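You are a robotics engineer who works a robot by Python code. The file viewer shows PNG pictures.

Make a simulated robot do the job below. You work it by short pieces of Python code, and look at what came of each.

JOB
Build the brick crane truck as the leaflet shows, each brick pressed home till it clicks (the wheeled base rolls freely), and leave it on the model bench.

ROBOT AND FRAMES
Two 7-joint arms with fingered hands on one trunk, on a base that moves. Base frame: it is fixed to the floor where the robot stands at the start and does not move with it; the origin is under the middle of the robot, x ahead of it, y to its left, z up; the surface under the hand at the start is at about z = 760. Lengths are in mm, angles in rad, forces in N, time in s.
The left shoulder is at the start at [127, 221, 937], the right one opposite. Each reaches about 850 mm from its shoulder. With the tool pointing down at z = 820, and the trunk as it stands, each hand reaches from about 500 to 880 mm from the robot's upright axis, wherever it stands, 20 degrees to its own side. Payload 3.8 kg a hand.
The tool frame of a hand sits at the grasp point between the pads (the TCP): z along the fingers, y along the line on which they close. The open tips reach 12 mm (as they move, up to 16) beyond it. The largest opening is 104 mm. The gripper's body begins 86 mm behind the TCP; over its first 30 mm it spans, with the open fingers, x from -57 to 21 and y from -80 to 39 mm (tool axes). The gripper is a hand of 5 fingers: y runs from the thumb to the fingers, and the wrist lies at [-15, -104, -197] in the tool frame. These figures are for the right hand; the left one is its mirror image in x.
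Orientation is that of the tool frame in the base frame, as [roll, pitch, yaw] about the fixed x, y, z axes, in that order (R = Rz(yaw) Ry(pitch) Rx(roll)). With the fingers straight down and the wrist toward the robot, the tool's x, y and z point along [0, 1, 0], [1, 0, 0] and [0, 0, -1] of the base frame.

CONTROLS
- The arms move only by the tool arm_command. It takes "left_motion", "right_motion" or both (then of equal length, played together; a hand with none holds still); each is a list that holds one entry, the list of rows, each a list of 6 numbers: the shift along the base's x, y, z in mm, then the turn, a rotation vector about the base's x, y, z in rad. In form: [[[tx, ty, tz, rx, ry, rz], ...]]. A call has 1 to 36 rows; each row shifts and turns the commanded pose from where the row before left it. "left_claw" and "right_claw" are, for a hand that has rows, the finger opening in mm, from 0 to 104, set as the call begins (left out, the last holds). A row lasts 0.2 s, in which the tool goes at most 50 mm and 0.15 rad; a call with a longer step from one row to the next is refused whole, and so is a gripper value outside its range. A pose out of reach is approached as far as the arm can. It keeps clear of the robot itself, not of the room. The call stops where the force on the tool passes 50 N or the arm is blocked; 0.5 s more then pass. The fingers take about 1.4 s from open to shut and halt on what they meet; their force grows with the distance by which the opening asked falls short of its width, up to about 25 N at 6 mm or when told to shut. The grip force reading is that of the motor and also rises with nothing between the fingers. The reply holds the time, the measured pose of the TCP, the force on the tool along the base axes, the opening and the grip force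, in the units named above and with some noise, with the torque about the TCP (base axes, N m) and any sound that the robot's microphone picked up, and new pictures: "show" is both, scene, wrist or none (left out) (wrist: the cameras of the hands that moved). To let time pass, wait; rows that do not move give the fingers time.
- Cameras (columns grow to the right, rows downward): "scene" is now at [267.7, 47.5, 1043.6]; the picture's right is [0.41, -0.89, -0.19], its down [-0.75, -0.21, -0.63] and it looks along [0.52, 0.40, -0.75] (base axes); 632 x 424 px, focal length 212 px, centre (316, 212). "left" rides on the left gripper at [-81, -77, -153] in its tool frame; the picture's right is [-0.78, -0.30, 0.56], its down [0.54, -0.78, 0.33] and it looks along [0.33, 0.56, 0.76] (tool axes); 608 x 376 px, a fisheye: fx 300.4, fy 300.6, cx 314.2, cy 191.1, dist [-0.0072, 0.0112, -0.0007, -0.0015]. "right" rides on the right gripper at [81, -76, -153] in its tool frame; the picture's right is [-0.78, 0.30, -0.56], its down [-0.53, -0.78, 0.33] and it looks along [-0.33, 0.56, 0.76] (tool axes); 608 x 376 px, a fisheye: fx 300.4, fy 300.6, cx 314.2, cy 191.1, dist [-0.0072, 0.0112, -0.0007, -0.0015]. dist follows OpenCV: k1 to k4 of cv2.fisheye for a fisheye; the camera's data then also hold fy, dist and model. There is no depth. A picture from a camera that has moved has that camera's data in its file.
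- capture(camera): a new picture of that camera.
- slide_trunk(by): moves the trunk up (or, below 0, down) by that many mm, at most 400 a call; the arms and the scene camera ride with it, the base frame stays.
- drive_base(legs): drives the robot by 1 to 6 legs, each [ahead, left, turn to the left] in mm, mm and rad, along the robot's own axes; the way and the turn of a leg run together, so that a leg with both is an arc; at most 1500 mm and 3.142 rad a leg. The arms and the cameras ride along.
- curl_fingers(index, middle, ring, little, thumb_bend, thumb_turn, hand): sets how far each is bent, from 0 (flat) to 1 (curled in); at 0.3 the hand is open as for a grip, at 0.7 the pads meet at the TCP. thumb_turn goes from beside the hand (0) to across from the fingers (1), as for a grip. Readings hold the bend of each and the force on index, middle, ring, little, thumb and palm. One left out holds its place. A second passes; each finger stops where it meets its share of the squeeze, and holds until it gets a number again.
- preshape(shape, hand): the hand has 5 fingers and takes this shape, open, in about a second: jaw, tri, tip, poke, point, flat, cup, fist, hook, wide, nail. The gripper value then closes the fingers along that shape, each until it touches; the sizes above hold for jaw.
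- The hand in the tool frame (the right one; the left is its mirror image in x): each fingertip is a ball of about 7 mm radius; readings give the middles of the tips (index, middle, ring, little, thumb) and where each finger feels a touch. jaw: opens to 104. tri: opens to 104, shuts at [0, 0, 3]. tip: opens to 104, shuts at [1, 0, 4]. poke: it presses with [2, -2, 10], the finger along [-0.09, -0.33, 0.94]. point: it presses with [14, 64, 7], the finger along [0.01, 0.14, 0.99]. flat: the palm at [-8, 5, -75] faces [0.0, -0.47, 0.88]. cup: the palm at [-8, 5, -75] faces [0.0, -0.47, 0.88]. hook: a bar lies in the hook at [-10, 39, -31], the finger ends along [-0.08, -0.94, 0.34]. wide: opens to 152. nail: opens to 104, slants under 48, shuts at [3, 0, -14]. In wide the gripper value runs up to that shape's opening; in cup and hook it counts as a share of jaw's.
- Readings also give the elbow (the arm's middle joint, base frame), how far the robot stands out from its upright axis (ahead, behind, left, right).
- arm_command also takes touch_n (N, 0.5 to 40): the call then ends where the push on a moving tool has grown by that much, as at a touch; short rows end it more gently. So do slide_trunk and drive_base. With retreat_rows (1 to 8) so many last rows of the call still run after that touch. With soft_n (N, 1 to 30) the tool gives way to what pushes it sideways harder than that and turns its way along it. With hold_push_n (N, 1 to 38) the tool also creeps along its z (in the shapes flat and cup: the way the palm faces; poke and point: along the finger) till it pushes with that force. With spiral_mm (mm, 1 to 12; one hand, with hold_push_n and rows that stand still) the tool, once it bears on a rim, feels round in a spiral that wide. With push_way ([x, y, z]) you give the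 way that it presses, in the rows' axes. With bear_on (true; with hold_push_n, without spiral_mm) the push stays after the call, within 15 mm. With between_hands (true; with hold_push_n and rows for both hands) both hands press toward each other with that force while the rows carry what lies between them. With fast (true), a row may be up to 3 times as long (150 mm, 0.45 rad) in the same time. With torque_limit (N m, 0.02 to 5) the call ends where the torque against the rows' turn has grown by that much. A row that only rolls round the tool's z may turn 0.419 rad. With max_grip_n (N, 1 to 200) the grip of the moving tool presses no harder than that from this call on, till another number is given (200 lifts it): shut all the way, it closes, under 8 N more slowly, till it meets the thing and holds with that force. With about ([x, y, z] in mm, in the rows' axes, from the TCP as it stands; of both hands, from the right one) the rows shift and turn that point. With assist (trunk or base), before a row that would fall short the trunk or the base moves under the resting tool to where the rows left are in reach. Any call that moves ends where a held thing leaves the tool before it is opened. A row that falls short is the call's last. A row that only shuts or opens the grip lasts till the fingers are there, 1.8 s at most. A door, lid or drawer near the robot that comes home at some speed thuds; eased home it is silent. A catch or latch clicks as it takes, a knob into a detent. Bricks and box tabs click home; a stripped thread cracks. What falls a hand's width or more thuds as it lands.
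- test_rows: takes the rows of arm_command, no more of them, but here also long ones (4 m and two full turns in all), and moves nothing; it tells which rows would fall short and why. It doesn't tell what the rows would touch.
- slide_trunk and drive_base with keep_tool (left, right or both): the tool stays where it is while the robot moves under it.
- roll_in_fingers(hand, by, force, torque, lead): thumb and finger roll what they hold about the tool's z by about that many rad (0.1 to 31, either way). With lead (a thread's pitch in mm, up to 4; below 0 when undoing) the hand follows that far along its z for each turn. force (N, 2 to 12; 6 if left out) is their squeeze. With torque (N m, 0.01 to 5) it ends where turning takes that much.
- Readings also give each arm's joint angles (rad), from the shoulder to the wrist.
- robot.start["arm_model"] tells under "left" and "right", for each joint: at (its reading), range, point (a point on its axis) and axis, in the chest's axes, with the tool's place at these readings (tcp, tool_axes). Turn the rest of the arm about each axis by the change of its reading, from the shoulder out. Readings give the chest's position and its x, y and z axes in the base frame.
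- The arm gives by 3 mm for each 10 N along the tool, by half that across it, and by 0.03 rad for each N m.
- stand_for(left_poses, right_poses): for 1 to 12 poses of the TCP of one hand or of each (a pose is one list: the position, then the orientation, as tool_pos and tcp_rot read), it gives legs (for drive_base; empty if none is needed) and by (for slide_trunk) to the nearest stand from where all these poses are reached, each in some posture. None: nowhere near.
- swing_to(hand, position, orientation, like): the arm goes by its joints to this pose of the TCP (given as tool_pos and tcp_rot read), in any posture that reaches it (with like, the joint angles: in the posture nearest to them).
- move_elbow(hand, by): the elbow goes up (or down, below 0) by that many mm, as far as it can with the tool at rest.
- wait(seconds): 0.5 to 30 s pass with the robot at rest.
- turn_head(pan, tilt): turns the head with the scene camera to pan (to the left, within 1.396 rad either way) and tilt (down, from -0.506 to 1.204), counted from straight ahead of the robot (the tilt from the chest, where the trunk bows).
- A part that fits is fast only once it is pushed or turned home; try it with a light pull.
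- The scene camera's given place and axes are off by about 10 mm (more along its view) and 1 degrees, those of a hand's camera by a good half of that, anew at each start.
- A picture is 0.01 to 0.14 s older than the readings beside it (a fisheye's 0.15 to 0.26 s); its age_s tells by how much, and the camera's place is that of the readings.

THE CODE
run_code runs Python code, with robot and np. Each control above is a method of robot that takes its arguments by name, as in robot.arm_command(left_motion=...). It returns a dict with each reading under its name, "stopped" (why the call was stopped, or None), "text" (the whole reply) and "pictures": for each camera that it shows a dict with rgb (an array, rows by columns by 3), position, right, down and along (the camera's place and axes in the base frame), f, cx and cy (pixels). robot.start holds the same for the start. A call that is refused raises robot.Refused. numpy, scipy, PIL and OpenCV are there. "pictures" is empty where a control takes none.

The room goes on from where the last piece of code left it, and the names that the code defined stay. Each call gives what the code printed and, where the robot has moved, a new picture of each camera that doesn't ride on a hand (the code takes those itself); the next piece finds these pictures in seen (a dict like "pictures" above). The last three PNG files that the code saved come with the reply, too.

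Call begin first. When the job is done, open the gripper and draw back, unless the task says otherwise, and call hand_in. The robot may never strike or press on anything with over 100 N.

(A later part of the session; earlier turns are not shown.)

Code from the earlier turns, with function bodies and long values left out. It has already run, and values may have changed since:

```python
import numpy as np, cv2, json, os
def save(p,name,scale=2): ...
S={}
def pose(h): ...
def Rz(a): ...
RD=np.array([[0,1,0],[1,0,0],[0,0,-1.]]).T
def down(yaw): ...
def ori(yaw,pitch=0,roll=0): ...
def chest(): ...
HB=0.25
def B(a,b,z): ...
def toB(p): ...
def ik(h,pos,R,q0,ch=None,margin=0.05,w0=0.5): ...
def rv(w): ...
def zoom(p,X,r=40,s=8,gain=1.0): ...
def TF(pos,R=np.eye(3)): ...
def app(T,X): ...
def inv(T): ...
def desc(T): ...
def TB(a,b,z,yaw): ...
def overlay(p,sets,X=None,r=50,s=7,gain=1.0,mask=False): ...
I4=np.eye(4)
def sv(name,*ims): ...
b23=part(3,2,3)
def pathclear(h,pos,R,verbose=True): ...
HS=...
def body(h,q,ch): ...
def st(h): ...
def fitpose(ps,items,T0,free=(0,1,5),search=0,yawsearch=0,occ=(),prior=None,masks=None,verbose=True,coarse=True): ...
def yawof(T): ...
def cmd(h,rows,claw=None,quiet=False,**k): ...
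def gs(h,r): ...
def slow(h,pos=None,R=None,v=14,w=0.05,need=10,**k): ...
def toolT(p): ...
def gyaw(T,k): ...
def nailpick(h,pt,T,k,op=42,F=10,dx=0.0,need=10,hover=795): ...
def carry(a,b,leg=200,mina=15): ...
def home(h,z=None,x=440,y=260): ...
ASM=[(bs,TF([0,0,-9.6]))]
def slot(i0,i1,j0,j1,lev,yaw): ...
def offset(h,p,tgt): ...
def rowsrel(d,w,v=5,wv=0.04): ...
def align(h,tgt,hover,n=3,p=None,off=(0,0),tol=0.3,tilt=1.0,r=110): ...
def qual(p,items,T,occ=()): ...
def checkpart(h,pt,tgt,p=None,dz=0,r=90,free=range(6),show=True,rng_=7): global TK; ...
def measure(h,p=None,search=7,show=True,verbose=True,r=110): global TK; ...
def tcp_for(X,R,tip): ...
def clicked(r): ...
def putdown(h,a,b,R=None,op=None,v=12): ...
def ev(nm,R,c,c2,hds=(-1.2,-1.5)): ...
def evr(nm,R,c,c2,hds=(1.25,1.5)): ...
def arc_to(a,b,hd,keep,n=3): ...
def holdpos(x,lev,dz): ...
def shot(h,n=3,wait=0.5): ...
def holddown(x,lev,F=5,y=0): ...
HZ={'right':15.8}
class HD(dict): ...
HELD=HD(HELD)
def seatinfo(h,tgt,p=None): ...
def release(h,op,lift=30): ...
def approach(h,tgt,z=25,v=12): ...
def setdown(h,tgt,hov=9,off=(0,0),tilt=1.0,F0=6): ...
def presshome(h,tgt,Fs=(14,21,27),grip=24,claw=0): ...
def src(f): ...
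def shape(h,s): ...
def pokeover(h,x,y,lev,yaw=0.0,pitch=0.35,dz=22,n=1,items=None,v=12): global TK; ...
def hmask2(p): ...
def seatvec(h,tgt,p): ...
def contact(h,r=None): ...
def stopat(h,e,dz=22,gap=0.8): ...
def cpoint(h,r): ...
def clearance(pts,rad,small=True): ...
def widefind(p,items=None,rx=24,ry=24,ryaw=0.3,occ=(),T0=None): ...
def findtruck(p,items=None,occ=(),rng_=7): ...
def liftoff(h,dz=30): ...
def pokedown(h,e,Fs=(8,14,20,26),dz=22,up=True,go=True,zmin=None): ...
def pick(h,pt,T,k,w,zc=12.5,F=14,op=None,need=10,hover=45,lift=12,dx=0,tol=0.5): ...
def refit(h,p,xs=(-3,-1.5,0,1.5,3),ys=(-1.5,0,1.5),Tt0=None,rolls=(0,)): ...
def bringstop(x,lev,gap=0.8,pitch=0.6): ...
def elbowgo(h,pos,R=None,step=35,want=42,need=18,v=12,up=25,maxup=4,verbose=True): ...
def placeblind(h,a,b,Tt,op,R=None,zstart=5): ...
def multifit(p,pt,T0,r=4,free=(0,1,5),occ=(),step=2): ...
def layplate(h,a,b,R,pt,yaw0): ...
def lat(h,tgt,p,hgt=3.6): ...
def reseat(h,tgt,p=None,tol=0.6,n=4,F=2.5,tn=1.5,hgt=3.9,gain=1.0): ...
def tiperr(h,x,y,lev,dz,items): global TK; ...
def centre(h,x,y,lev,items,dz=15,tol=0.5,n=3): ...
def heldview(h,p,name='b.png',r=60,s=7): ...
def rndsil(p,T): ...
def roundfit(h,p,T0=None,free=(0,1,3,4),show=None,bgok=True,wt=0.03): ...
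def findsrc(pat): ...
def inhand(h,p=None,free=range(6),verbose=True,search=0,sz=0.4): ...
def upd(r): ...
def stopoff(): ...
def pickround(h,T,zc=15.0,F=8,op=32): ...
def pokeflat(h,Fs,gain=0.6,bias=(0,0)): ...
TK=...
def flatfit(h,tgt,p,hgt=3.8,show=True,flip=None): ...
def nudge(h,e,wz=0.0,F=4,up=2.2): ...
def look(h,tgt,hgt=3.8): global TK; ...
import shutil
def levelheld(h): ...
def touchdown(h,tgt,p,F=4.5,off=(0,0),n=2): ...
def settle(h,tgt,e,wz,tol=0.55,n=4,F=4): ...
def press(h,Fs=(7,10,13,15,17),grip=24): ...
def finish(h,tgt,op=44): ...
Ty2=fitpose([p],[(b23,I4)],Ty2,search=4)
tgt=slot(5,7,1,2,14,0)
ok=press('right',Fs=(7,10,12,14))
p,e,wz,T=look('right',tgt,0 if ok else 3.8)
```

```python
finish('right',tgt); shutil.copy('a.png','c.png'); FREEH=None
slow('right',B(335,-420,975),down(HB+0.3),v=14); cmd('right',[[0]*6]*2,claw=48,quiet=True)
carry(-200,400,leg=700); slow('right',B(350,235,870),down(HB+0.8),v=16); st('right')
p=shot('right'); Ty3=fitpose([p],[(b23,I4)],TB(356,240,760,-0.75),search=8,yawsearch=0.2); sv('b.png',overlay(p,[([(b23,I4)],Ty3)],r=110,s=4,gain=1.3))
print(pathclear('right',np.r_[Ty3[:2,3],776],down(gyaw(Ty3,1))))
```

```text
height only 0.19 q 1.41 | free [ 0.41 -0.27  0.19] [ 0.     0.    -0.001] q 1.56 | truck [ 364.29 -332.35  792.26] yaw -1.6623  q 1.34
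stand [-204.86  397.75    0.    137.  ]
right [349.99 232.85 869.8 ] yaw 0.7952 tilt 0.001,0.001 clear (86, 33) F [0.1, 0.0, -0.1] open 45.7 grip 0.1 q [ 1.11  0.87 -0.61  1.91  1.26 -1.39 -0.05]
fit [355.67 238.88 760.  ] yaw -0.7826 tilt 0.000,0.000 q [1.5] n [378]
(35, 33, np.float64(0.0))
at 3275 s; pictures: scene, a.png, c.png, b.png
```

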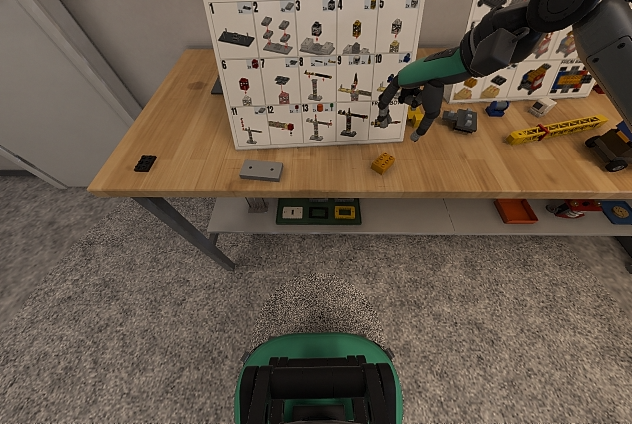

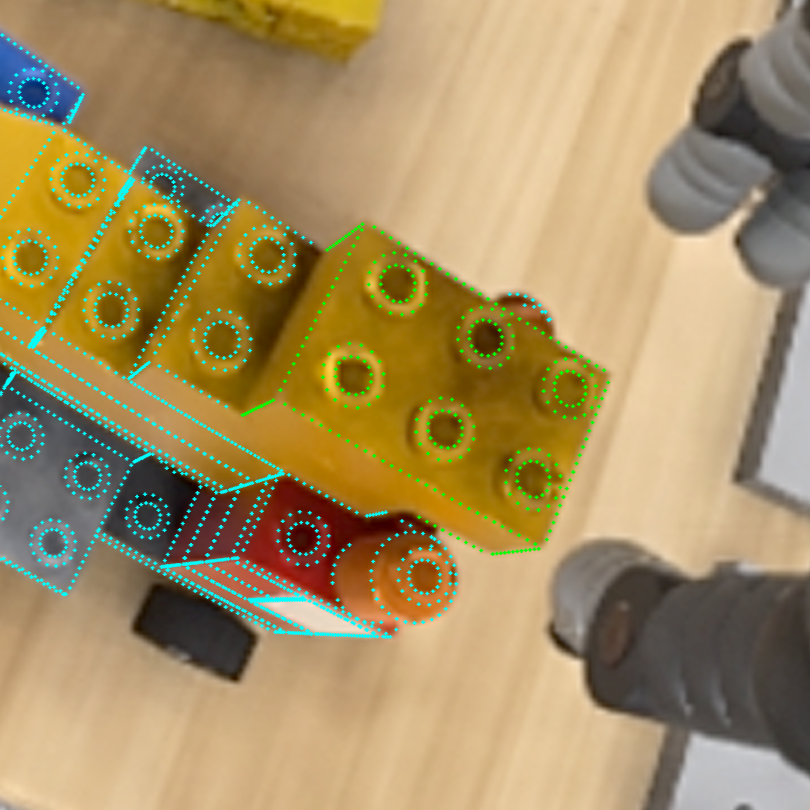

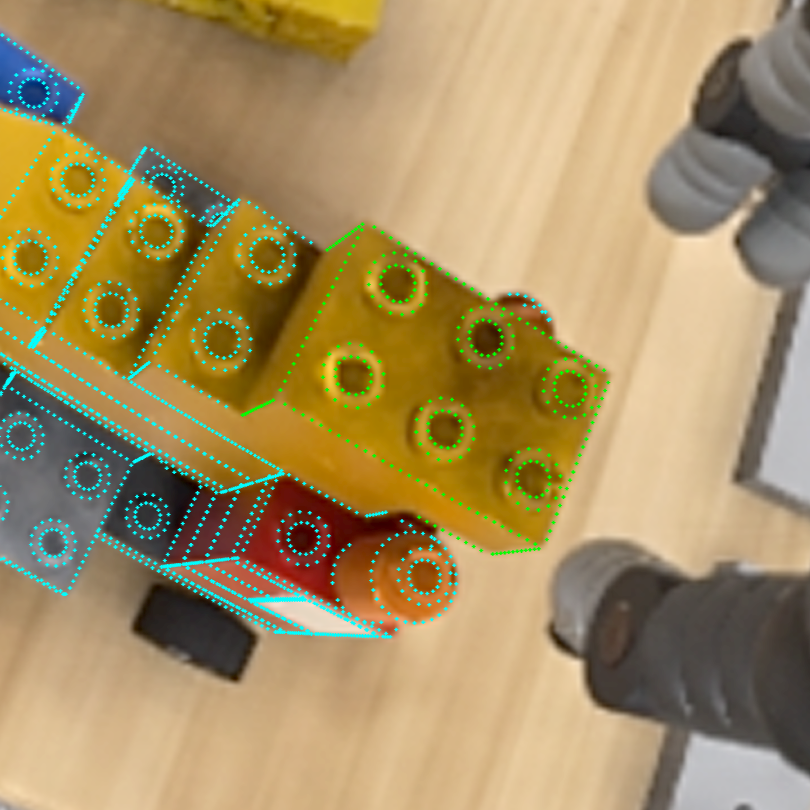

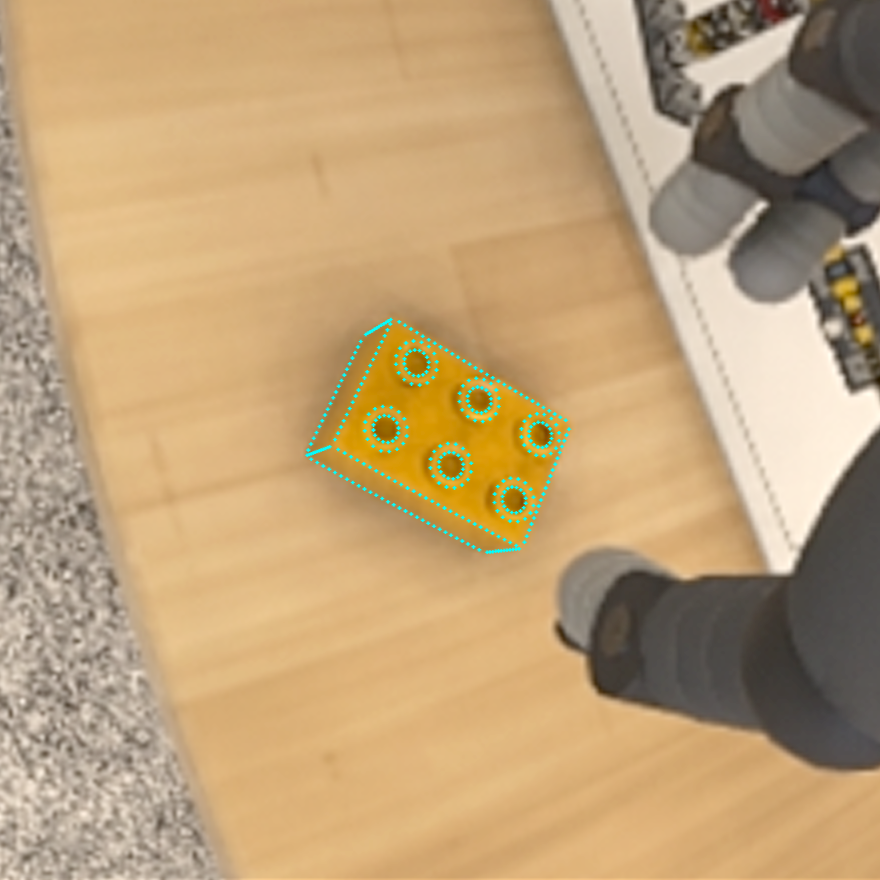

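```python
Th=pick('right',b23,Ty3,1,32,zc=12.5,op=48,dx=-8.5); st('right')
levelheld('right'); FREEH=(0,1,5)
slow('right',B(345,240,850),v=8); slow('right',B(345,230,955),down(HB-0.09),v=12); p,T=inhand('right')
carry(-192,-215,leg=320); st('right'); st('left')
tgt=slot(6,8,1,2,17,0)
p=measure('right',search=7)
approach('right',TF([-2,0,0])@tgt,z=25)
p=measure('right',search=0)
print(S['left_shape']); slow('left',B(340,-80,1020),ori(HB-1.3,0.3),v=25,w=0.08); st('left')
```

```text
fit [354.74 239.03 760.  ] yaw -0.7817 tilt 0.000,0.000 q [1.4] n [342]
  grip err (tool axes) [-0.17 -0.31 -1.31]
  grip err (tool axes) [-0.    0.28  0.91]
t3284.9 [349.5 245.7 777. ] F[-0.02,-0.07,0.05] M[0.01,-0.01,-0.04] open 25.4 ff[6.8,6.5,13.4] touch [[9.0,14.9,3.8],[-7.6,14.5,3.6],[-0.5,-17.5,3.7]] 
in hand [-9.28 -0.19 17.12] change [ 0.28 -0.01  0.01] [-0.001 -0.009  0.001] q 1.31 | world [354.74 237.34 771.82] yaw -0.7658 tilt -0.002,-0.008
right [348.3  244.02 788.9 ] yaw 0.7862 tilt 0.003,0.002 clear (48, 33) F [-0.8, 0.1, 0.1] open 25.3 grip 14.3 q [ 0.96  0.86 -0.67  1.9   1.14 -1.23 -0.07]
in hand [-10.74  -0.83  17.12] change [ 1.44 -0.66 -0.  ] [ 0.     0.    -0.013] q 0.96 | world [342.97 220.13 938.16] yaw -1.6503 tilt 0.004,-0.001
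stand [-189.95 -220.05    0.01  137.  ]
right [ 356.95 -384.98  954.5 ] yaw -0.0808 tilt 0.001,-0.004 clear (248, 5) F [0.7, -0.2, -0.5] open 24.7 grip 14.0 q [ 1.39  0.77 -0.73  2.05  0.87 -1.84  0.93]
left [ 188.17   74.46 1119.9 ] yaw -0.3948 tilt -0.005,0.003 clear (363, 33) F [-0.1, -1.0, -0.4] open 0.0 grip 0.0 q [ 1.67  1.36 -0.4   2.09  1.84 -1.84  0.4 ]
in hand [-10.6   -0.6   17.12] change [-0.14  0.23  0.  ] [0.    0.    0.018] q 0.8 | world [ 355.8  -395.39  937.68] yaw -1.6285 tilt 0.004,0.000
truck [ 364.2  -331.67  792.1 ] yaw -1.6603 tilt 0.000,0.000 q 1.37
in hand [-9.19 -2.51 17.12] change [-1.45 -1.88 -0.  ] [ 0.     0.    -0.105] q 0.87 | world [ 356.51 -384.95  938.14] yaw -1.7662 tilt 0.002,0.000
truck [ 363.22 -333.07  792.49] yaw -1.6609 tilt 0.000,0.000 q 1.4
poke
left [ 340.12  -81.07 1019.9 ] yaw -1.2979 tilt -0.003,-0.303 clear (266, 23) F [0.6, 0.3, -0.2] open 0.0 grip 0.0 q [ 1.39  0.85 -0.58  1.74  1.85 -1.42 -0.5 ]
at 3306 s; pictures: scene, a.png
```

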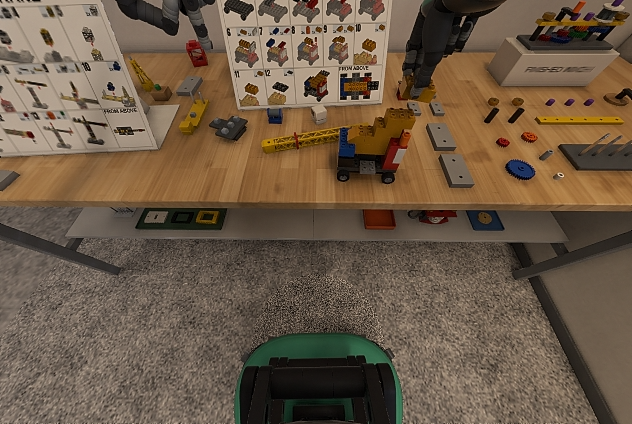

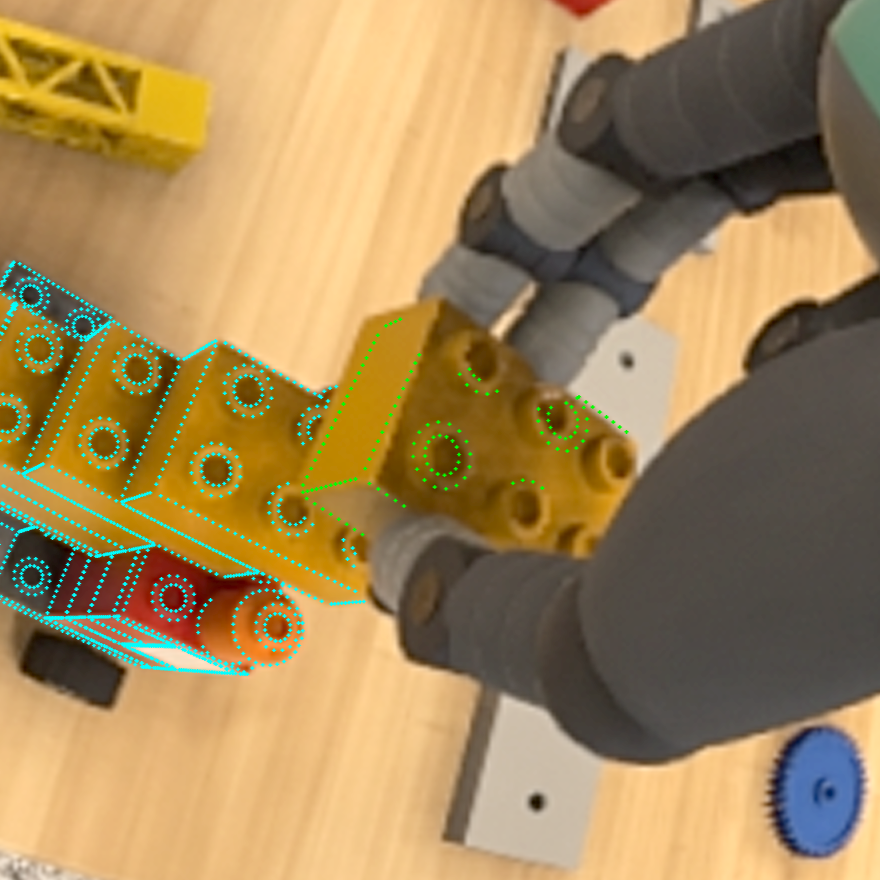

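```python
def refit(h,p,T0,n=None):
    pt=HELD[h][0]; q=dict(p); q['_m']=hmask2(p); out=[]
    for ry in(-0.2,-0.1,0,0.1,0.2):
        for rx in(-0.08,0,0.08):
            Tt=TF([0,0,4])@TF([0,0,0],rv(np.array([rx,ry,0])))@TF([0,0,-4])@T0; z0=Tt[2,3]; Ti=inv(toolT(p))
            T=fitpose([q],[(pt,I4)],toolT(p)@Tt,free=range(6),verbose=False,prior=lambda T:12*np.log1p(((Ti@T)[2,3]-z0)**2/1.0)); out.append((qual(q,[(pt,I4)],T),T))
    out.sort(key=lambda o:-o[0])
    for s_,T in out[:4]: print(s_,desc(T),(inv(toolT(p))@T)[:3,3].round(2))
    HELD[h]=(pt,inv(toolT(p))@out[0][1]); HZ.pop(h,None); heldview(h,p)
p=shot('right'); print(S['right_fingertips'],S['right_finger forces'])
R0=RD.T@Rz(-np.pi/2)
refit('right',p,TF([-9.3,-0.2,17.1],R0))
```

```text
[[8.0, 18.5, 4.1], [-8.1, 18.9, 3.9], [-26.2, -4.1, -66.4], [-37.7, -6.9, -69.8], [0.1, -22.1, 3.4]] [6.5, 7.0, 0.1, 0.0, 13.5, 0.0]
1.35 [ 357.19 -381.97  936.43] yaw -1.6962 tilt -0.040,0.144 [-6.15 -2.3  18.84]
1.35 [ 357.2  -381.98  936.41] yaw -1.6961 tilt -0.040,0.144 [-6.16 -2.29 18.85]
1.35 [ 357.17 -381.96  936.45] yaw -1.6962 tilt -0.040,0.144 [-6.14 -2.32 18.81]
1.34 [ 356.88 -381.6   937.05] yaw -1.6972 tilt -0.042,0.145 [-5.81 -2.65 18.21]
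at 3306 s; pictures: scene, b.png
```

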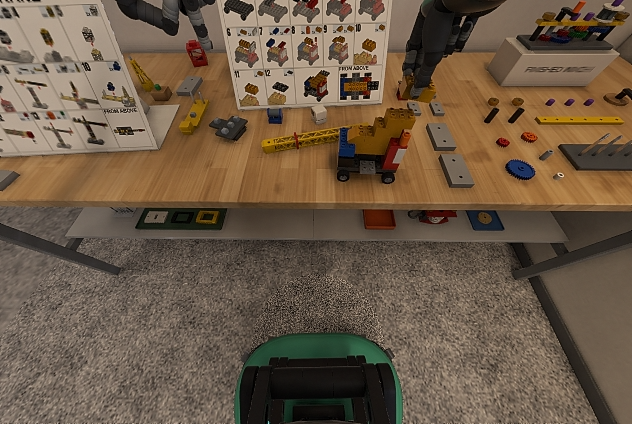

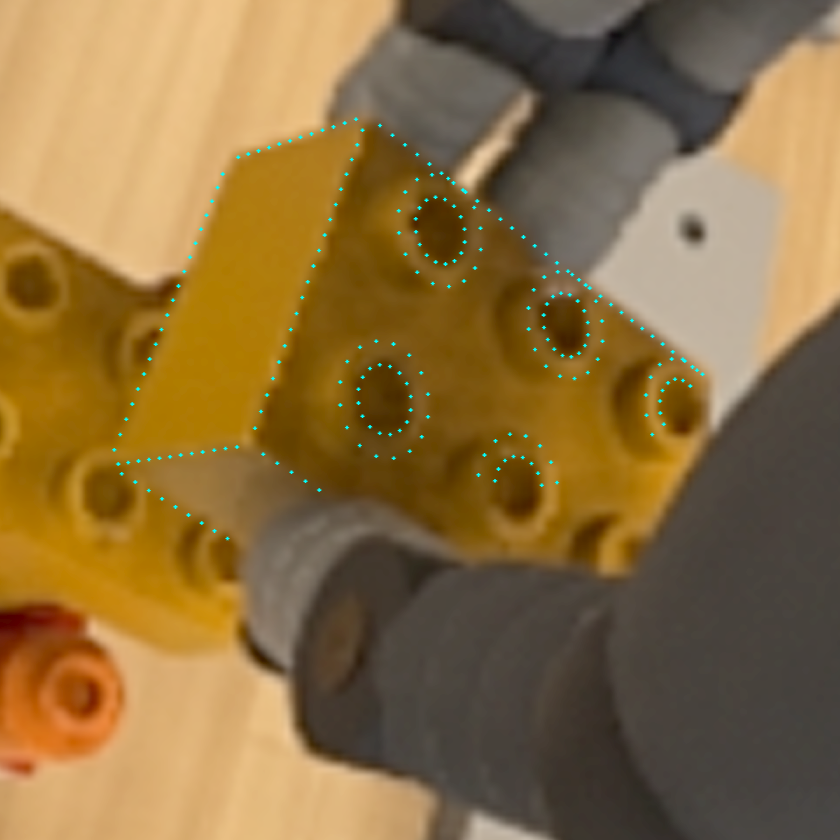

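```python
FREEH=None
slow('left',B(300,110,1080),down(HB-0.7),v=25,w=0.08)
slow('right',B(335,-150,958),down(HB+0.0),v=14)
slow('right',B(330,-150,800),v=12); slow('right',B(330,-150,786),v=5)
cmd('right',[[0,0,-0.8,0,0,0]]*12,touch_n=1.5)
cmd('right',[[0]*6]*8,hold_push_n=3,push_way=[0,0,-1],claw=0,max_grip_n=5)
p,T=inhand('right',sz=2); HELD.pop('right')
cmd('right',[[0]*6]*6,claw=48,quiet=True); slow('right',pose('right')[0]+[0,0,35],v=8)
p=shot('right'); Ty3=fitpose([p],[(b23,I4)],TF(np.r_[T[:2,3],760],Rz(yawof(T))),search=4,yawsearch=0.05)
k=1 if abs(gyaw(Ty3,1)-HB)<1 else -1
Th=pick('right',b23,Ty3,k,32,zc=12,op=48,dx=-8,F=16); st('right')
slow('right',B(335,-170,955),down(HB-0.09),v=10); p,T=inhand('right')
```

```text
t3320.6 [ 327.7 -151.1  783.9] F[0.4,-1.0,0.1] M[0.0,-0.03,-0.01] open 24.7 ff[7.3,6.5,14.0] touch [[7.4,14.8,4.3],[-9.2,15.6,4.6],[-1.0,-16.9,2.8]] TOUCHSTOP
t3325.0 [ 329.5 -151.2  777.9] F[-0.23,-0.54,3.25] M[-0.03,0.01,-0.02] open 26.0 ff[3.3,2.8,6.4] touch [[8.1,13.5,4.2],[-8.1,13.6,4.2],[-0.4,-16.8,2.9]] 
in hand [-9.89 -0.64 18.74] change [3.67 1.67 0.7 ] [ 0.047 -0.147  0.021] q 1.05 | world [ 328.78 -160.75  759.3 ] yaw -1.5607 tilt 0.009,0.002
fit [ 327.04 -159.69  760.  ] yaw -1.5609 tilt 0.000,0.000 q [1.32] n [302]
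fit [ 328.22 -159.56  760.  ] yaw -1.5691 tilt 0.000,0.000 q [1.17] n [342]
  grip err (tool axes) [0.19 0.02 0.45]
t3337.4 [ 326.7 -153.1  776.5] F[-0.05,-0.05,0.25] M[0.01,0.02,0.03] open 23.5 ff[8.0,8.5,16.4] touch [[9.7,14.1,4.0],[-8.0,13.9,4.3],[-1.0,-16.8,2.6]] 
in hand [-7.29 -1.27 16.37] change [-0.45  0.03  0.  ] [ 0.006  0.003 -0.015] q 1.19 | world [ 327.57 -160.33  772.  ] yaw -1.5745 tilt 0.006,0.003
right [ 328.99 -153.36  788.1 ] yaw -0.0028 tilt -0.004,-0.000 clear (224, 31) F [0.3, -0.5, -0.2] open 23.5 grip 16.3 q [ 1.55  0.29 -1.47  1.81  0.66 -1.6   1.47]
in hand [-6.78 -1.34 16.39] change [-0.52 -0.07 -0.02] [-0.009  0.016 -0.007] q 1.37 | world [ 332.02 -175.97  937.57] yaw -1.6686 tilt -0.003,0.023
at 3345 s; pictures: scene, a.png
```

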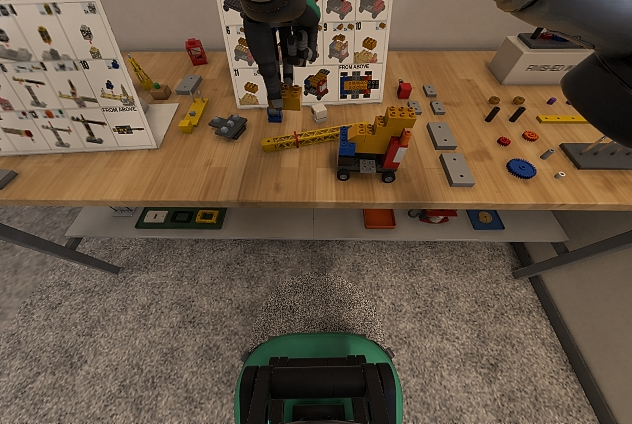

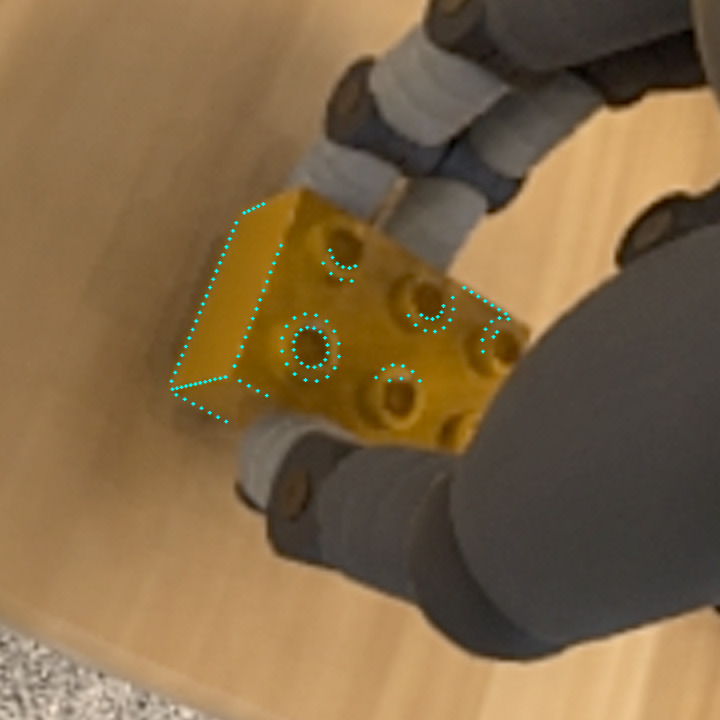

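```python
tgt=slot(6,8,1,2,17,0)
approach('right',TF([-1,0,0])@tgt,z=25)
p=measure('right',search=0)
slow('left',B(340,-80,1020),ori(HB-1.3,0.3),v=25,w=0.08)
FREEH=(0,1,5) if abs(np.array(desc(toolT(p)@HELD['right'][1]).split('tilt')[1].split(','),float)).max()<0.035 else None; print(FREEH)
p=measure('right',verbose=False)
p,d,w=align('right',tgt,10,n=2,p=p,tol=0.5,tilt=0.6)
p,e,wz,T=touchdown('right',tgt,p,F=3.5)
```

```text
in hand [-7.68 -1.23 16.37] change [0.9  0.12 0.04] [ 0.    -0.012 -0.008] q 1.43 | world [ 357.15 -387.86  937.39] yaw -1.6667 tilt -0.005,0.012
truck [ 363.69 -332.11  792.72] yaw -1.6605 tilt 0.000,0.000 q 1.38
(0, 1, 5)
  err [  2.5   -0.13 -26.5 ] [-0.013 -0.003 -0.019] truck [ 364.69 -332.43  792.81] yaw -1.6613 ti inhand [-7.68 -1.36 16.37]
  err [-0.84 -0.97 -0.21] [-0.002 -0.005 -0.   ] truck [ 363.37 -332.45  792.68] yaw -1.6602 ti inhand [-7.69 -1.34 16.37]
  err [-0.11 -0.31 -0.71] [-0.002 -0.004  0.009] truck [ 364.99 -333.    792.23] yaw -1.6611 ti inhand [-7.4  -1.28 16.37]
  err [-0.11 -0.31 -4.21] [-0.002 -0.004  0.009] truck [ 364.99 -333.    792.23] yaw -1.6611 ti inhand [-7.4  -1.28 16.37]
  err [0.28 1.05 1.01] [-0.002  0.005  0.   ] truck [ 363.89 -331.9   792.07] yaw -1.6604 ti inhand [-7.41 -1.31 16.37]
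  err [-0.23 -0.78 -0.2 ] [-0.001  0.004  0.001] truck [ 363.52 -332.29  792.71] yaw -1.6600 ti inhand [-7.36 -1.29 16.37]
t3362.3 [ 362.  -379.5  920.9] F[-0.4,0.4,1.9] M[0.01,-0.02,0.0] open 23.6 ff[8.0,8.6,16.6] touch [[8.5,14.9,4.2],[-8.4,14.5,3.8],[-0.2,-15.4,2.9]] TOUCHSTOP
t3363.4 [ 361.6 -379.6  920.7] F[0.18,0.11,2.14] M[0.04,-0.01,-0.01] open 23.6 ff[8.3,8.8,17.0] touch [[9.0,13.5,3.9],[-7.5,13.9,4.3],[-0.4,-16.5,3.3]] 
  flatfit: lateral needed (bench) [-0.42 -0.44] yaw 0.008 q 1.39 in tool [-7.33 -1.69 15.61]
at 3364 s; pictures: scene, a.png, b.png
```

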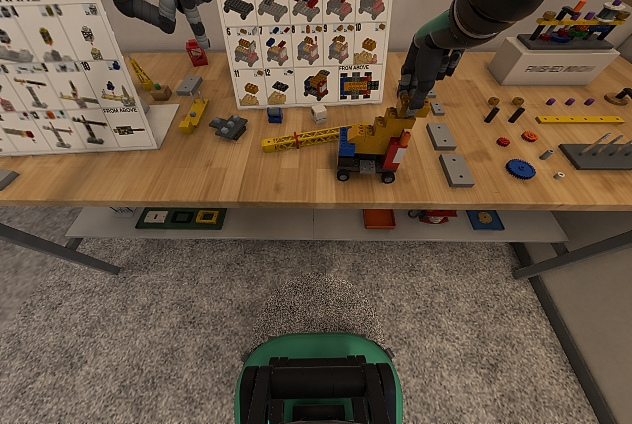

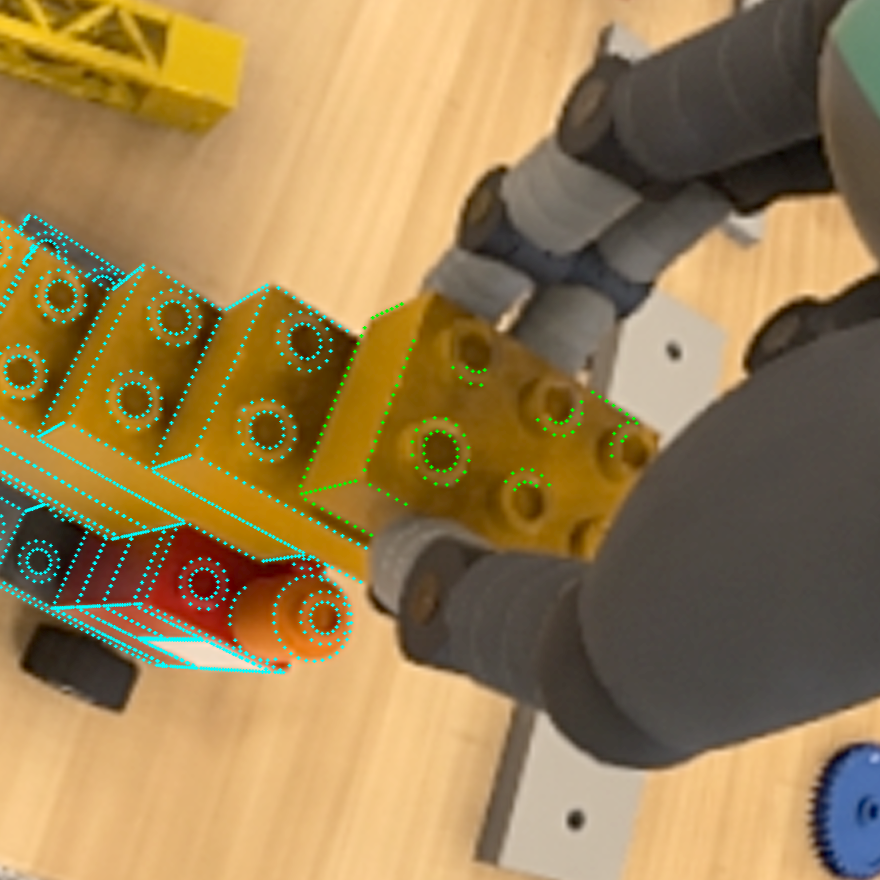

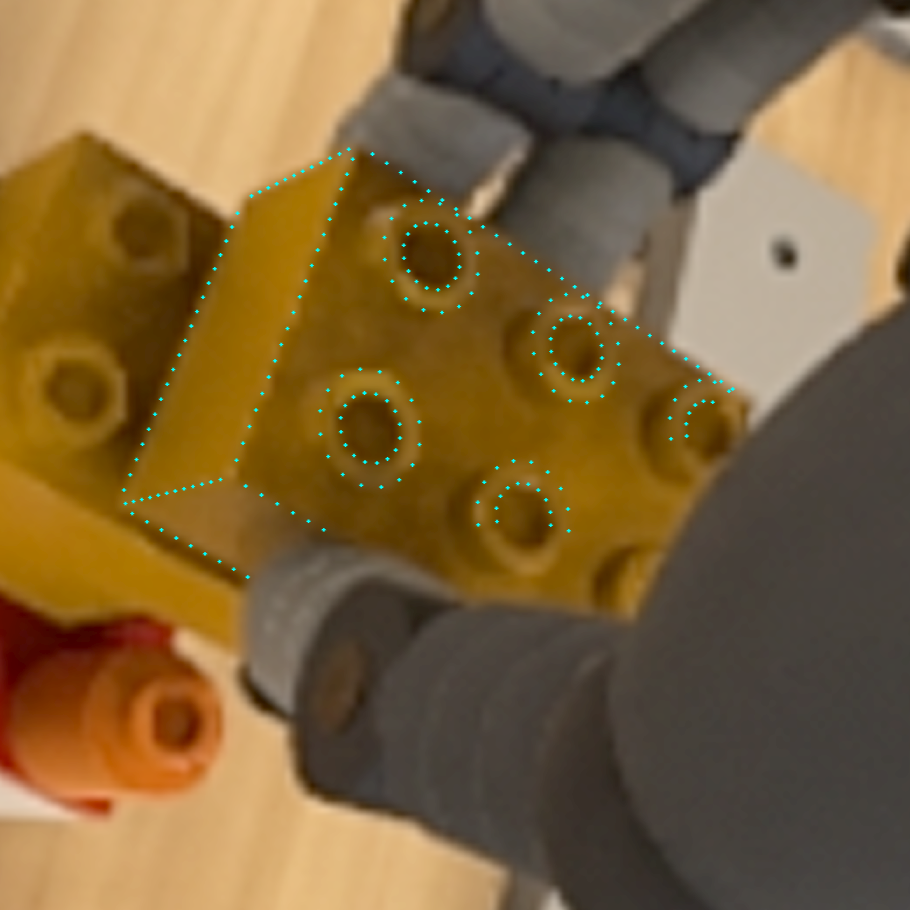

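```python
nudge('right',B(-0.45,-0.95,0),0.0,F=3.5); p,e,wz,T=look('right',tgt); print(desc(TK))
```

```text
t3368.3 [ 362.  -381.9  918.4] F[0.75,0.23,2.63] M[0.07,0.0,-0.04] open 23.5 ff[8.4,9.1,17.3] touch [[8.7,14.4,4.3],[-8.0,14.1,3.6],[-0.5,-16.7,2.6]] 
  flatfit: lateral needed (bench) [0.64 0.03] yaw 0.012 q 1.38 in tool [-6.76 -2.32 14.3 ]
[ 364.23 -332.18  792.15] yaw -1.6562 tilt 0.000,0.000
at 3369 s; pictures: scene, b.png
```

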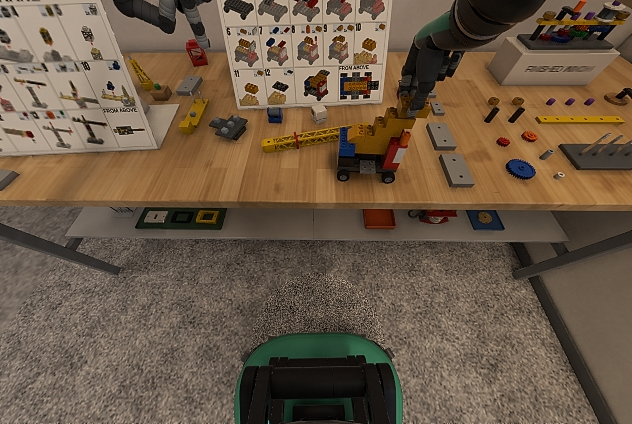

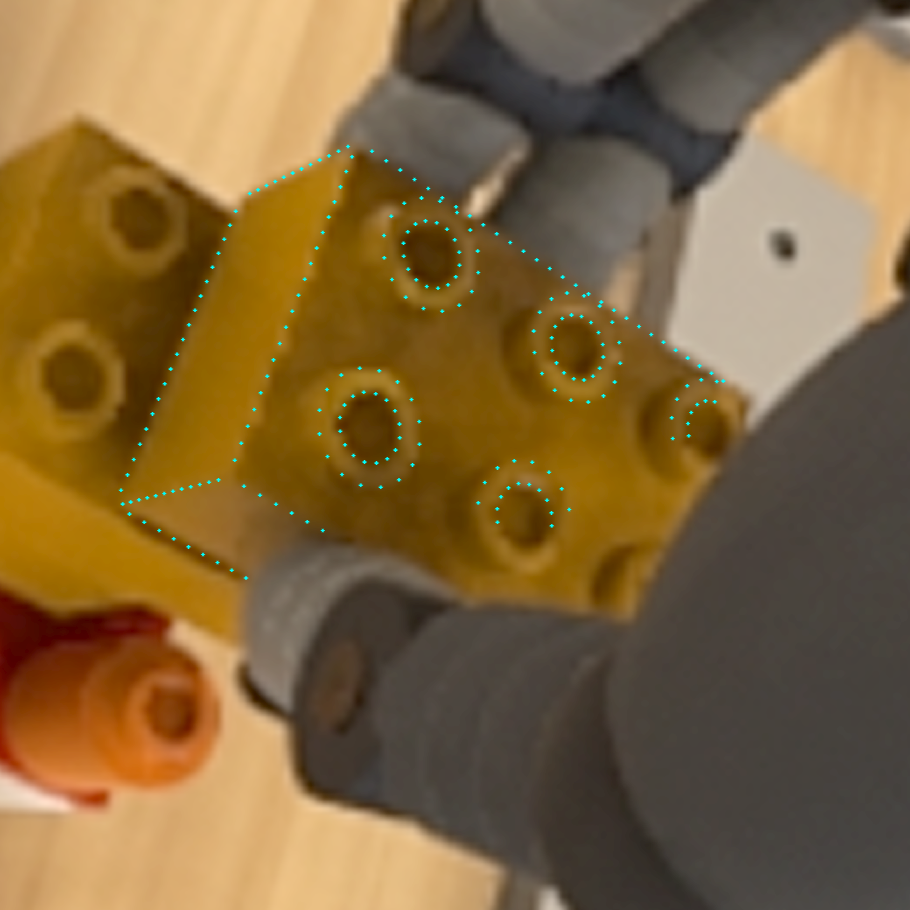

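```python
def handgap(hl_pos,hl_R):
    ch=chest(); ql,e=ik('left',hl_pos,hl_R,np.array(S['left_joint angles']),ch); Ll,Rl_,_=body('left',ql,ch); Lr,Rr_,_=body('right',S['right_joint angles'],ch)
    D=np.linalg.norm(Ll[:,None]-Lr[None],axis=2)-Rl_[:,None]-Rr_[None]; i,j=np.unravel_index(D.argmin(),D.shape); return round(D.min()),int(i),int(j),round(e,1),np.round(ql,2),round(clearance(Ll,Rl_).min())
print(HS)
tip=np.array(S['left_fingertips'][0])
for pitch in (0.5,0.6,0.75,0.9):
    for dy in (0,0.3):
        R=ori(yawof(TK)+HB*0+dy,pitch) if False else ori(HB-1.656+dy,pitch); pos=app(TK,[6.5,0,89.6+10.6])-R@tip
        print(pitch,dy,handgap(pos,R))
print(yawof(TK),HB-1.656)
```

```text
[((-15, -104, -197), 36), ((-15, -72, -150), 42), ((-16, -48, -125), 38), ((-30, -12, -100), 30), ((-2, -12, -100), 28), ((-38, 20, -78), 22), ((0, 28, -80), 22), ((81, -78, -160), 34), ((45, -78, -160), 14), ((8, 38, -40), 14), ((-10, 38, -40), 14), ((-33, 20, -45), 22), ((0, -35, -65), 22), ((0, -35, -25), 12)]
0.5 0 (9, 33, 31, np.float64(0.0), array([ 1.31,  0.21, -0.83,  1.31,  1.75, -1.18, -0.91]), 245)
0.5 0.3 (10, 32, 31, np.float64(0.0), array([ 1.24,  0.34, -0.89,  1.6 ,  1.46, -0.93, -0.49]), 247)
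0.6 0 (13, 32, 31, np.float64(0.0), array([ 1.25,  0.21, -0.78,  1.31,  1.8 , -1.15, -0.99]), 241)
0.6 0.3 (15, 32, 31, np.float64(0.0), array([ 1.17,  0.36, -0.85,  1.62,  1.52, -0.85, -0.58]), 247)
0.75 0 (19, 32, 31, np.float64(0.0), array([ 1.16,  0.2 , -0.71,  1.3 ,  1.88, -1.13, -1.1 ]), 229)
0.75 0.3 (23, 32, 31, np.float64(0.0), array([ 1.06,  0.35, -0.78,  1.63,  1.62, -0.77, -0.75]), 247)
0.9 0 (26, 32, 31, np.float64(0.0), array([ 1.07,  0.16, -0.63,  1.27,  1.97, -1.13, -1.23]), 216)
0.9 0.3 (31, 32, 31, np.float64(0.0), array([ 0.93,  0.31, -0.69,  1.62,  1.75, -0.73, -0.97]), 246)
-1.406174795570425 -1.406
at 3369 s; pictures: none, as the robot has not moved
```

```python
for pitch in (0.35,0.42,0.5):
    for dy in (-0.3,0,0.3,0.6,0.9):
        R=ori(HB-1.656+dy,pitch); pos=app(TK,[6.0,0,89.6+10.6])-R@tip
        print(pitch,dy,handgap(pos,R))
L,Rd,_=body('right',S['right_joint angles'],chest()); print(len(L),Rd[24:], app(inv(TK),L[29:]).round())
```

```text
0.35 -0.3 (-7, 33, 31, np.float64(0.0), array([ 1.5 ,  0.01, -0.86,  0.91,  1.79, -1.51, -1.18]), 232)
0.35 0 (2, 33, 31, np.float64(0.0), array([ 1.4 ,  0.19, -0.9 ,  1.28,  1.67, -1.24, -0.82]), 246)
0.35 0.3 (5, 32, 31, np.float64(0.0), array([ 1.35,  0.3 , -0.94,  1.55,  1.41, -1.05, -0.4 ]), 246)
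0.35 0.6 (7, 32, 31, np.float64(0.0), array([ 1.26,  0.31, -0.92,  1.74,  0.99, -1.05,  0.06]), 248)
0.35 0.9 (8, 31, 31, np.float64(0.0), array([ 1.2 ,  0.25, -0.92,  1.86,  0.59, -1.21,  0.44]), 253)
0.42 -0.3 (-4, 33, 31, np.float64(0.0), array([ 1.47,  0.02, -0.82,  0.9 ,  1.82, -1.51, -1.21]), 225)
0.42 0 (5, 33, 31, np.float64(0.0), array([ 1.36,  0.2 , -0.87,  1.29,  1.71, -1.21, -0.86]), 246)
0.42 0.3 (7, 32, 31, np.float64(0.0), array([ 1.3 ,  0.32, -0.91,  1.58,  1.43, -0.99, -0.44]), 246)
0.42 0.6 (10, 32, 31, np.float64(0.0), array([ 1.2 ,  0.33, -0.89,  1.78,  0.96, -0.99,  0.03]), 250)
0.42 0.9 (11, 31, 31, np.float64(0.0), array([ 1.13,  0.26, -0.9 ,  1.9 ,  0.52, -1.15,  0.43]), 256)
0.5 -0.3 (0, 33, 31, np.float64(0.0), array([ 1.44,  0.02, -0.79,  0.89,  1.86, -1.5 , -1.25]), 216)
0.5 0 (9, 33, 31, np.float64(0.0), array([ 1.31,  0.21, -0.83,  1.31,  1.75, -1.18, -0.91]), 245)
0.5 0.3 (11, 32, 31, np.float64(0.0), array([ 1.24,  0.34, -0.89,  1.6 ,  1.46, -0.93, -0.49]), 247)
0.5 0.6 (14, 32, 31, np.float64(0.0), array([ 1.12,  0.33, -0.85,  1.81,  0.94, -0.92, -0.  ]), 251)
0.5 0.9 (15, 31, 31, np.float64(0.0), array([ 1.03,  0.25, -0.85,  1.94,  0.45, -1.09,  0.38]), 258)
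36 [38 30 28 22 22 34 14 14 14 22 22 12] [[-33. -77. 287.]
 [  3. -78. 287.]
 [ 42.  39. 168.]
 [ 60.  39. 168.]
 [ 83.  21. 173.]
 [ 49. -34. 193.]
 [ 50. -34. 153.]]
at 3369 s; pictures: none, as the robot has not moved
```

```python
Rh=ori(HB-1.656+0.6,0.42); tip=np.array(S['left_fingertips'][0])
r=slow('left',app(TK,[-60,-12,165])-Rh@tip,Rh,v=16,w=0.07); print(S['right_wrist_force'])
r=slow('left',app(TK,[-8,-8.5,89.6+26])-Rh@tip,Rh,v=7,touch_n=2); print(r['stopped'],S['right_wrist_force'])
pl_=shot('left'); occ=[(b23,TK@tgt@TF([0,0,3.4]))]; Tl=findtruck(pl_,occ=occ,rng_=0); print(desc(Tl),qual(pl_,ASM,Tl,occ),desc(TK))
print(app(inv(Tl),pl_['tool'][0]+pl_['tool'][1]@np.array(S['left_fingertips'][0])).round(1))
sv('a.png',overlay(pl_,[(ASM,Tl)],X=app(TK,[10,0,100]),r=110,s=4,gain=1.3))
p=shot('right'); sv('b.png',zoom(p,app(TK,[20,0,105]),110,4,1.3))
```

```text
[1.8, 0.1, 3.9]
None [1.2, -0.5, 3.4]
[ 363.64 -331.86  791.47] yaw -1.6596 tilt 0.000,0.000 1.24 [ 364.23 -332.18  792.15] yaw -1.6562 tilt 0.000,0.000
[ -8.2  -7.6 117.2]
at 3377 s; pictures: scene, a.png, b.png
```

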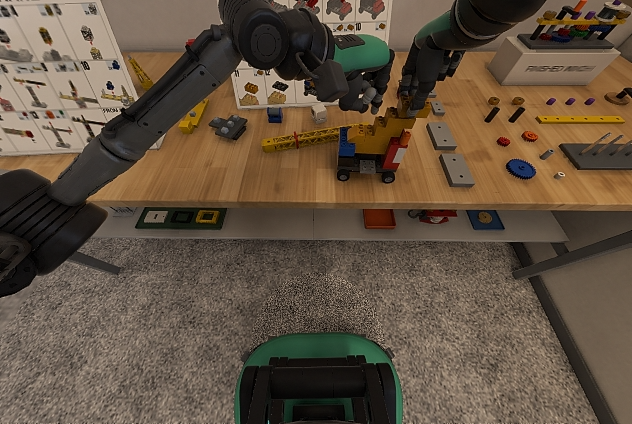

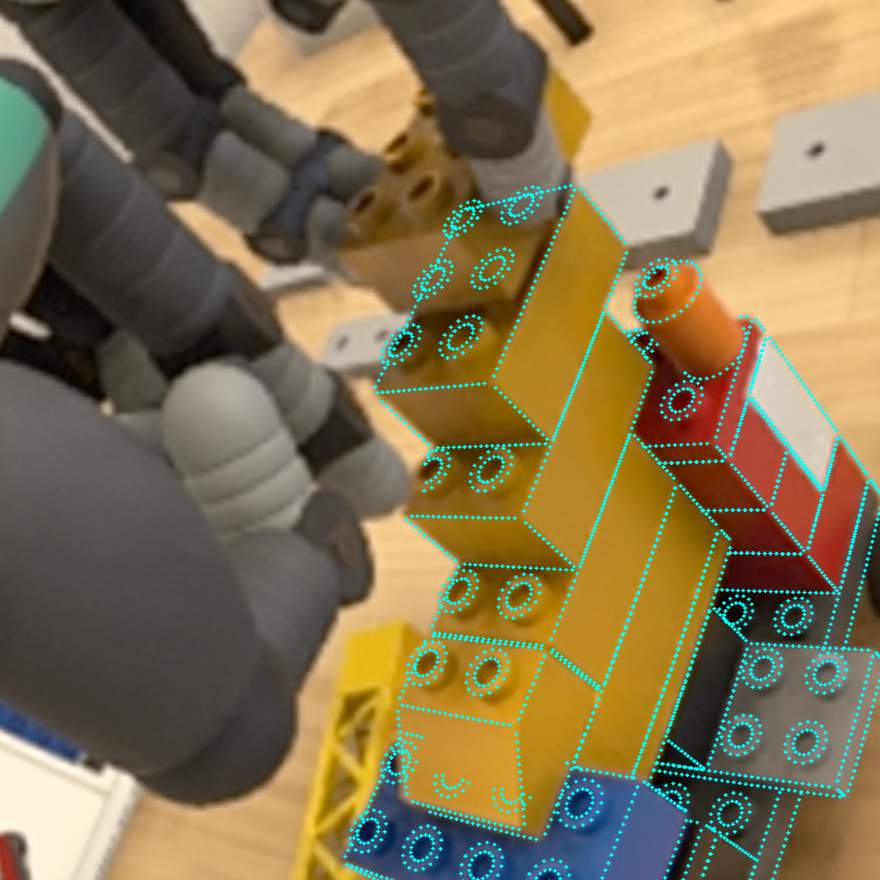

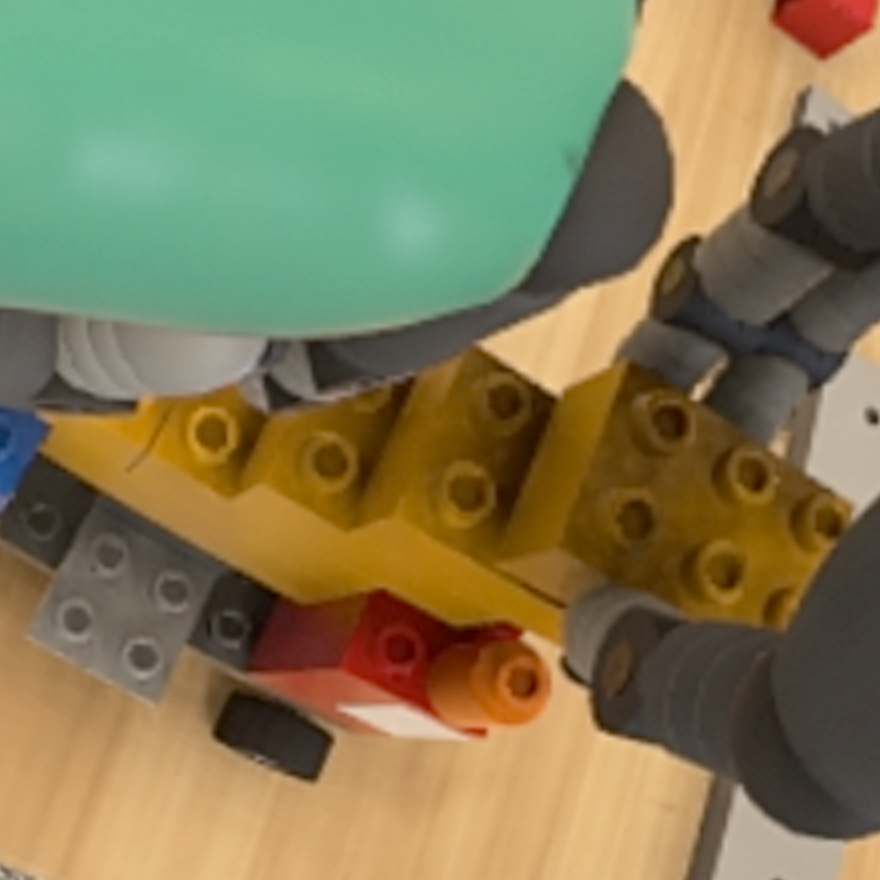

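```python
def ltip(T): return app(inv(T),pose('left')[0]+pose('left')[1]@np.array(S['left_fingertips'][0]))
d=Tl[:3,:3]@(np.array([5.5,-8.5,89.6+16])-np.array([-8.2,-7.6,117.2]))
r=cmd('left',rowsrel(d,np.zeros(3),v=3),touch_n=2,quiet=True); print(r['stopped'],ltip(Tl).round(1))
pl_=shot('left'); Tl=findtruck(pl_,occ=occ,rng_=0); t_=app(inv(Tl),pl_['tool'][0]+pl_['tool'][1]@np.array(S['left_fingertips'][0])); print(t_.round(1))
d=Tl[:3,:3]@((np.array([5.5,-8.5,0])-t_)*[1,1,0])
r=cmd('left',[[d[0],d[1],0,0,0,0]]+[[0,0,-0.7,0,0,0]]*10,touch_n=1.5); print(ltip(Tl).round(1))
c=np.zeros(3)
for F in (3,6):
    r=cmd('left',[[c[0]/2,c[1]/2,0,0,0,0]]*2+[[0]*6]*5,hold_push_n=F,push_way=[0,0,-1]); f=np.array(r['left_mean force']); c=np.clip(0.6*f*[1,1,0],-1.5,1.5)
    print(ltip(Tl).round(1),cpoint('left',r),'right',r['right_mean force'])
pl_=shot('left'); sv('a.png',zoom(pl_,app(TK,[10,0,100]),80,5,1.3))
```

```text
None [  7.2  -8.2 105.3]
[  7.1  -8.3 104.5]
t3382.5 [ 357.4 -332.8  895. ] F[1.0,0.4,1.9] M[0.01,0.02,0.0] open 0.0 ff[1.8,0.0,0.0] touch [[-4.0,0.9,10.0],-,-] TOUCHSTOP
[  4.4  -7.4 100. ]
t3384.1 [ 357.1 -332.7  894.7] F[0.37,0.16,2.74] M[-0.03,0.01,0.01] open 0.0 ff[2.5,0.0,0.1] touch [[-4.4,0.5,9.1],-,-] 
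[  4.5  -7.5 100.1] [ 7.051 -8.314 94.45 ] right [0.42, 0.17, 1.33]
t3386.0 [ 355.5 -332.4  894.5] F[-1.34,1.25,6.2] M[-0.03,0.0,0.03] open 0.0 ff[6.5,0.0,0.0] touch [[-5.1,2.9,11.4],-,-] 
[ 4.3 -9.1 99.9] [ 9.883 -8.7   93.152] right [1.16, -0.89, 0.64]
at 3387 s; pictures: scene, a.png
```

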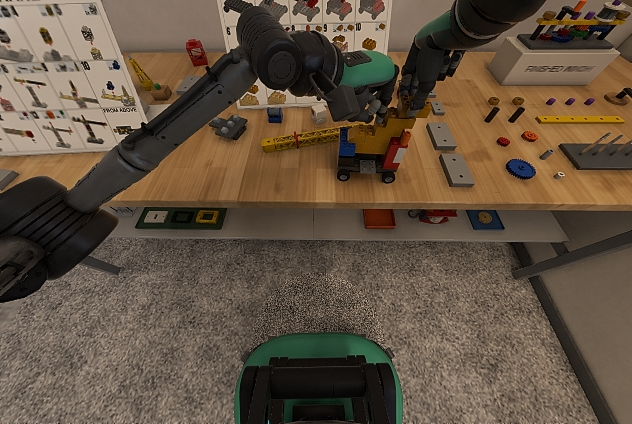

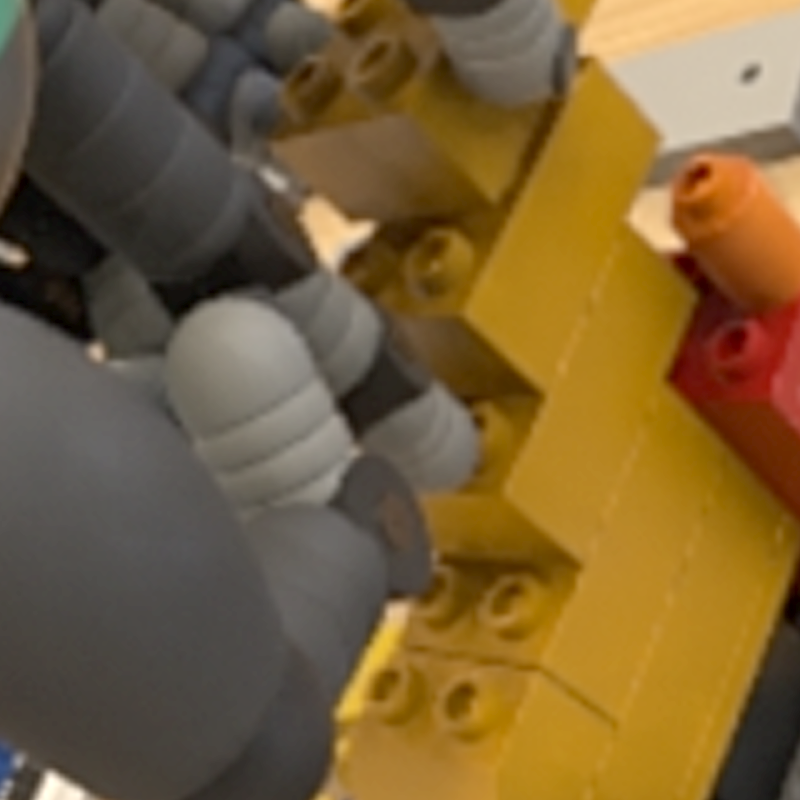

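```python
def bothpush(F,cl=np.zeros(3),n=7,**k):
    rl=[[cl[0]/2,cl[1]/2,0,0,0,0]]*2+[[0]*6]*(n-2); rr=[[0]*6]*n
    r=upd(robot.arm_command(left_motion=[rl],right_motion=[rr],hold_push_n=F,push_way=[0,0,-1],**k))
    print(F,'L',r.get('left_mean force'),ltip(Tl).round(1),'R',r.get('right_mean force'),r['right_moment'],toB(pose('right')[0]).round(1),r['stopped'] or ''); return r
r=bothpush(5,np.array([-0.8,0.7,0]))
p,e,wz,T=look('right',tgt)
```

```text
5 L [-0.75, 0.79, 4.93] [ 3.1 -8.7 98.8] R [1.23, -0.9, 5.21] [0.02, -0.03, 0.01] [ 361.4 -381.6  917.9] 
  flatfit: lateral needed (bench) [ 1.42 -0.15] yaw 0.009 q 1.18 in tool [-6.23 -2.78 13.86]
at 3389 s; pictures: scene, b.png
```

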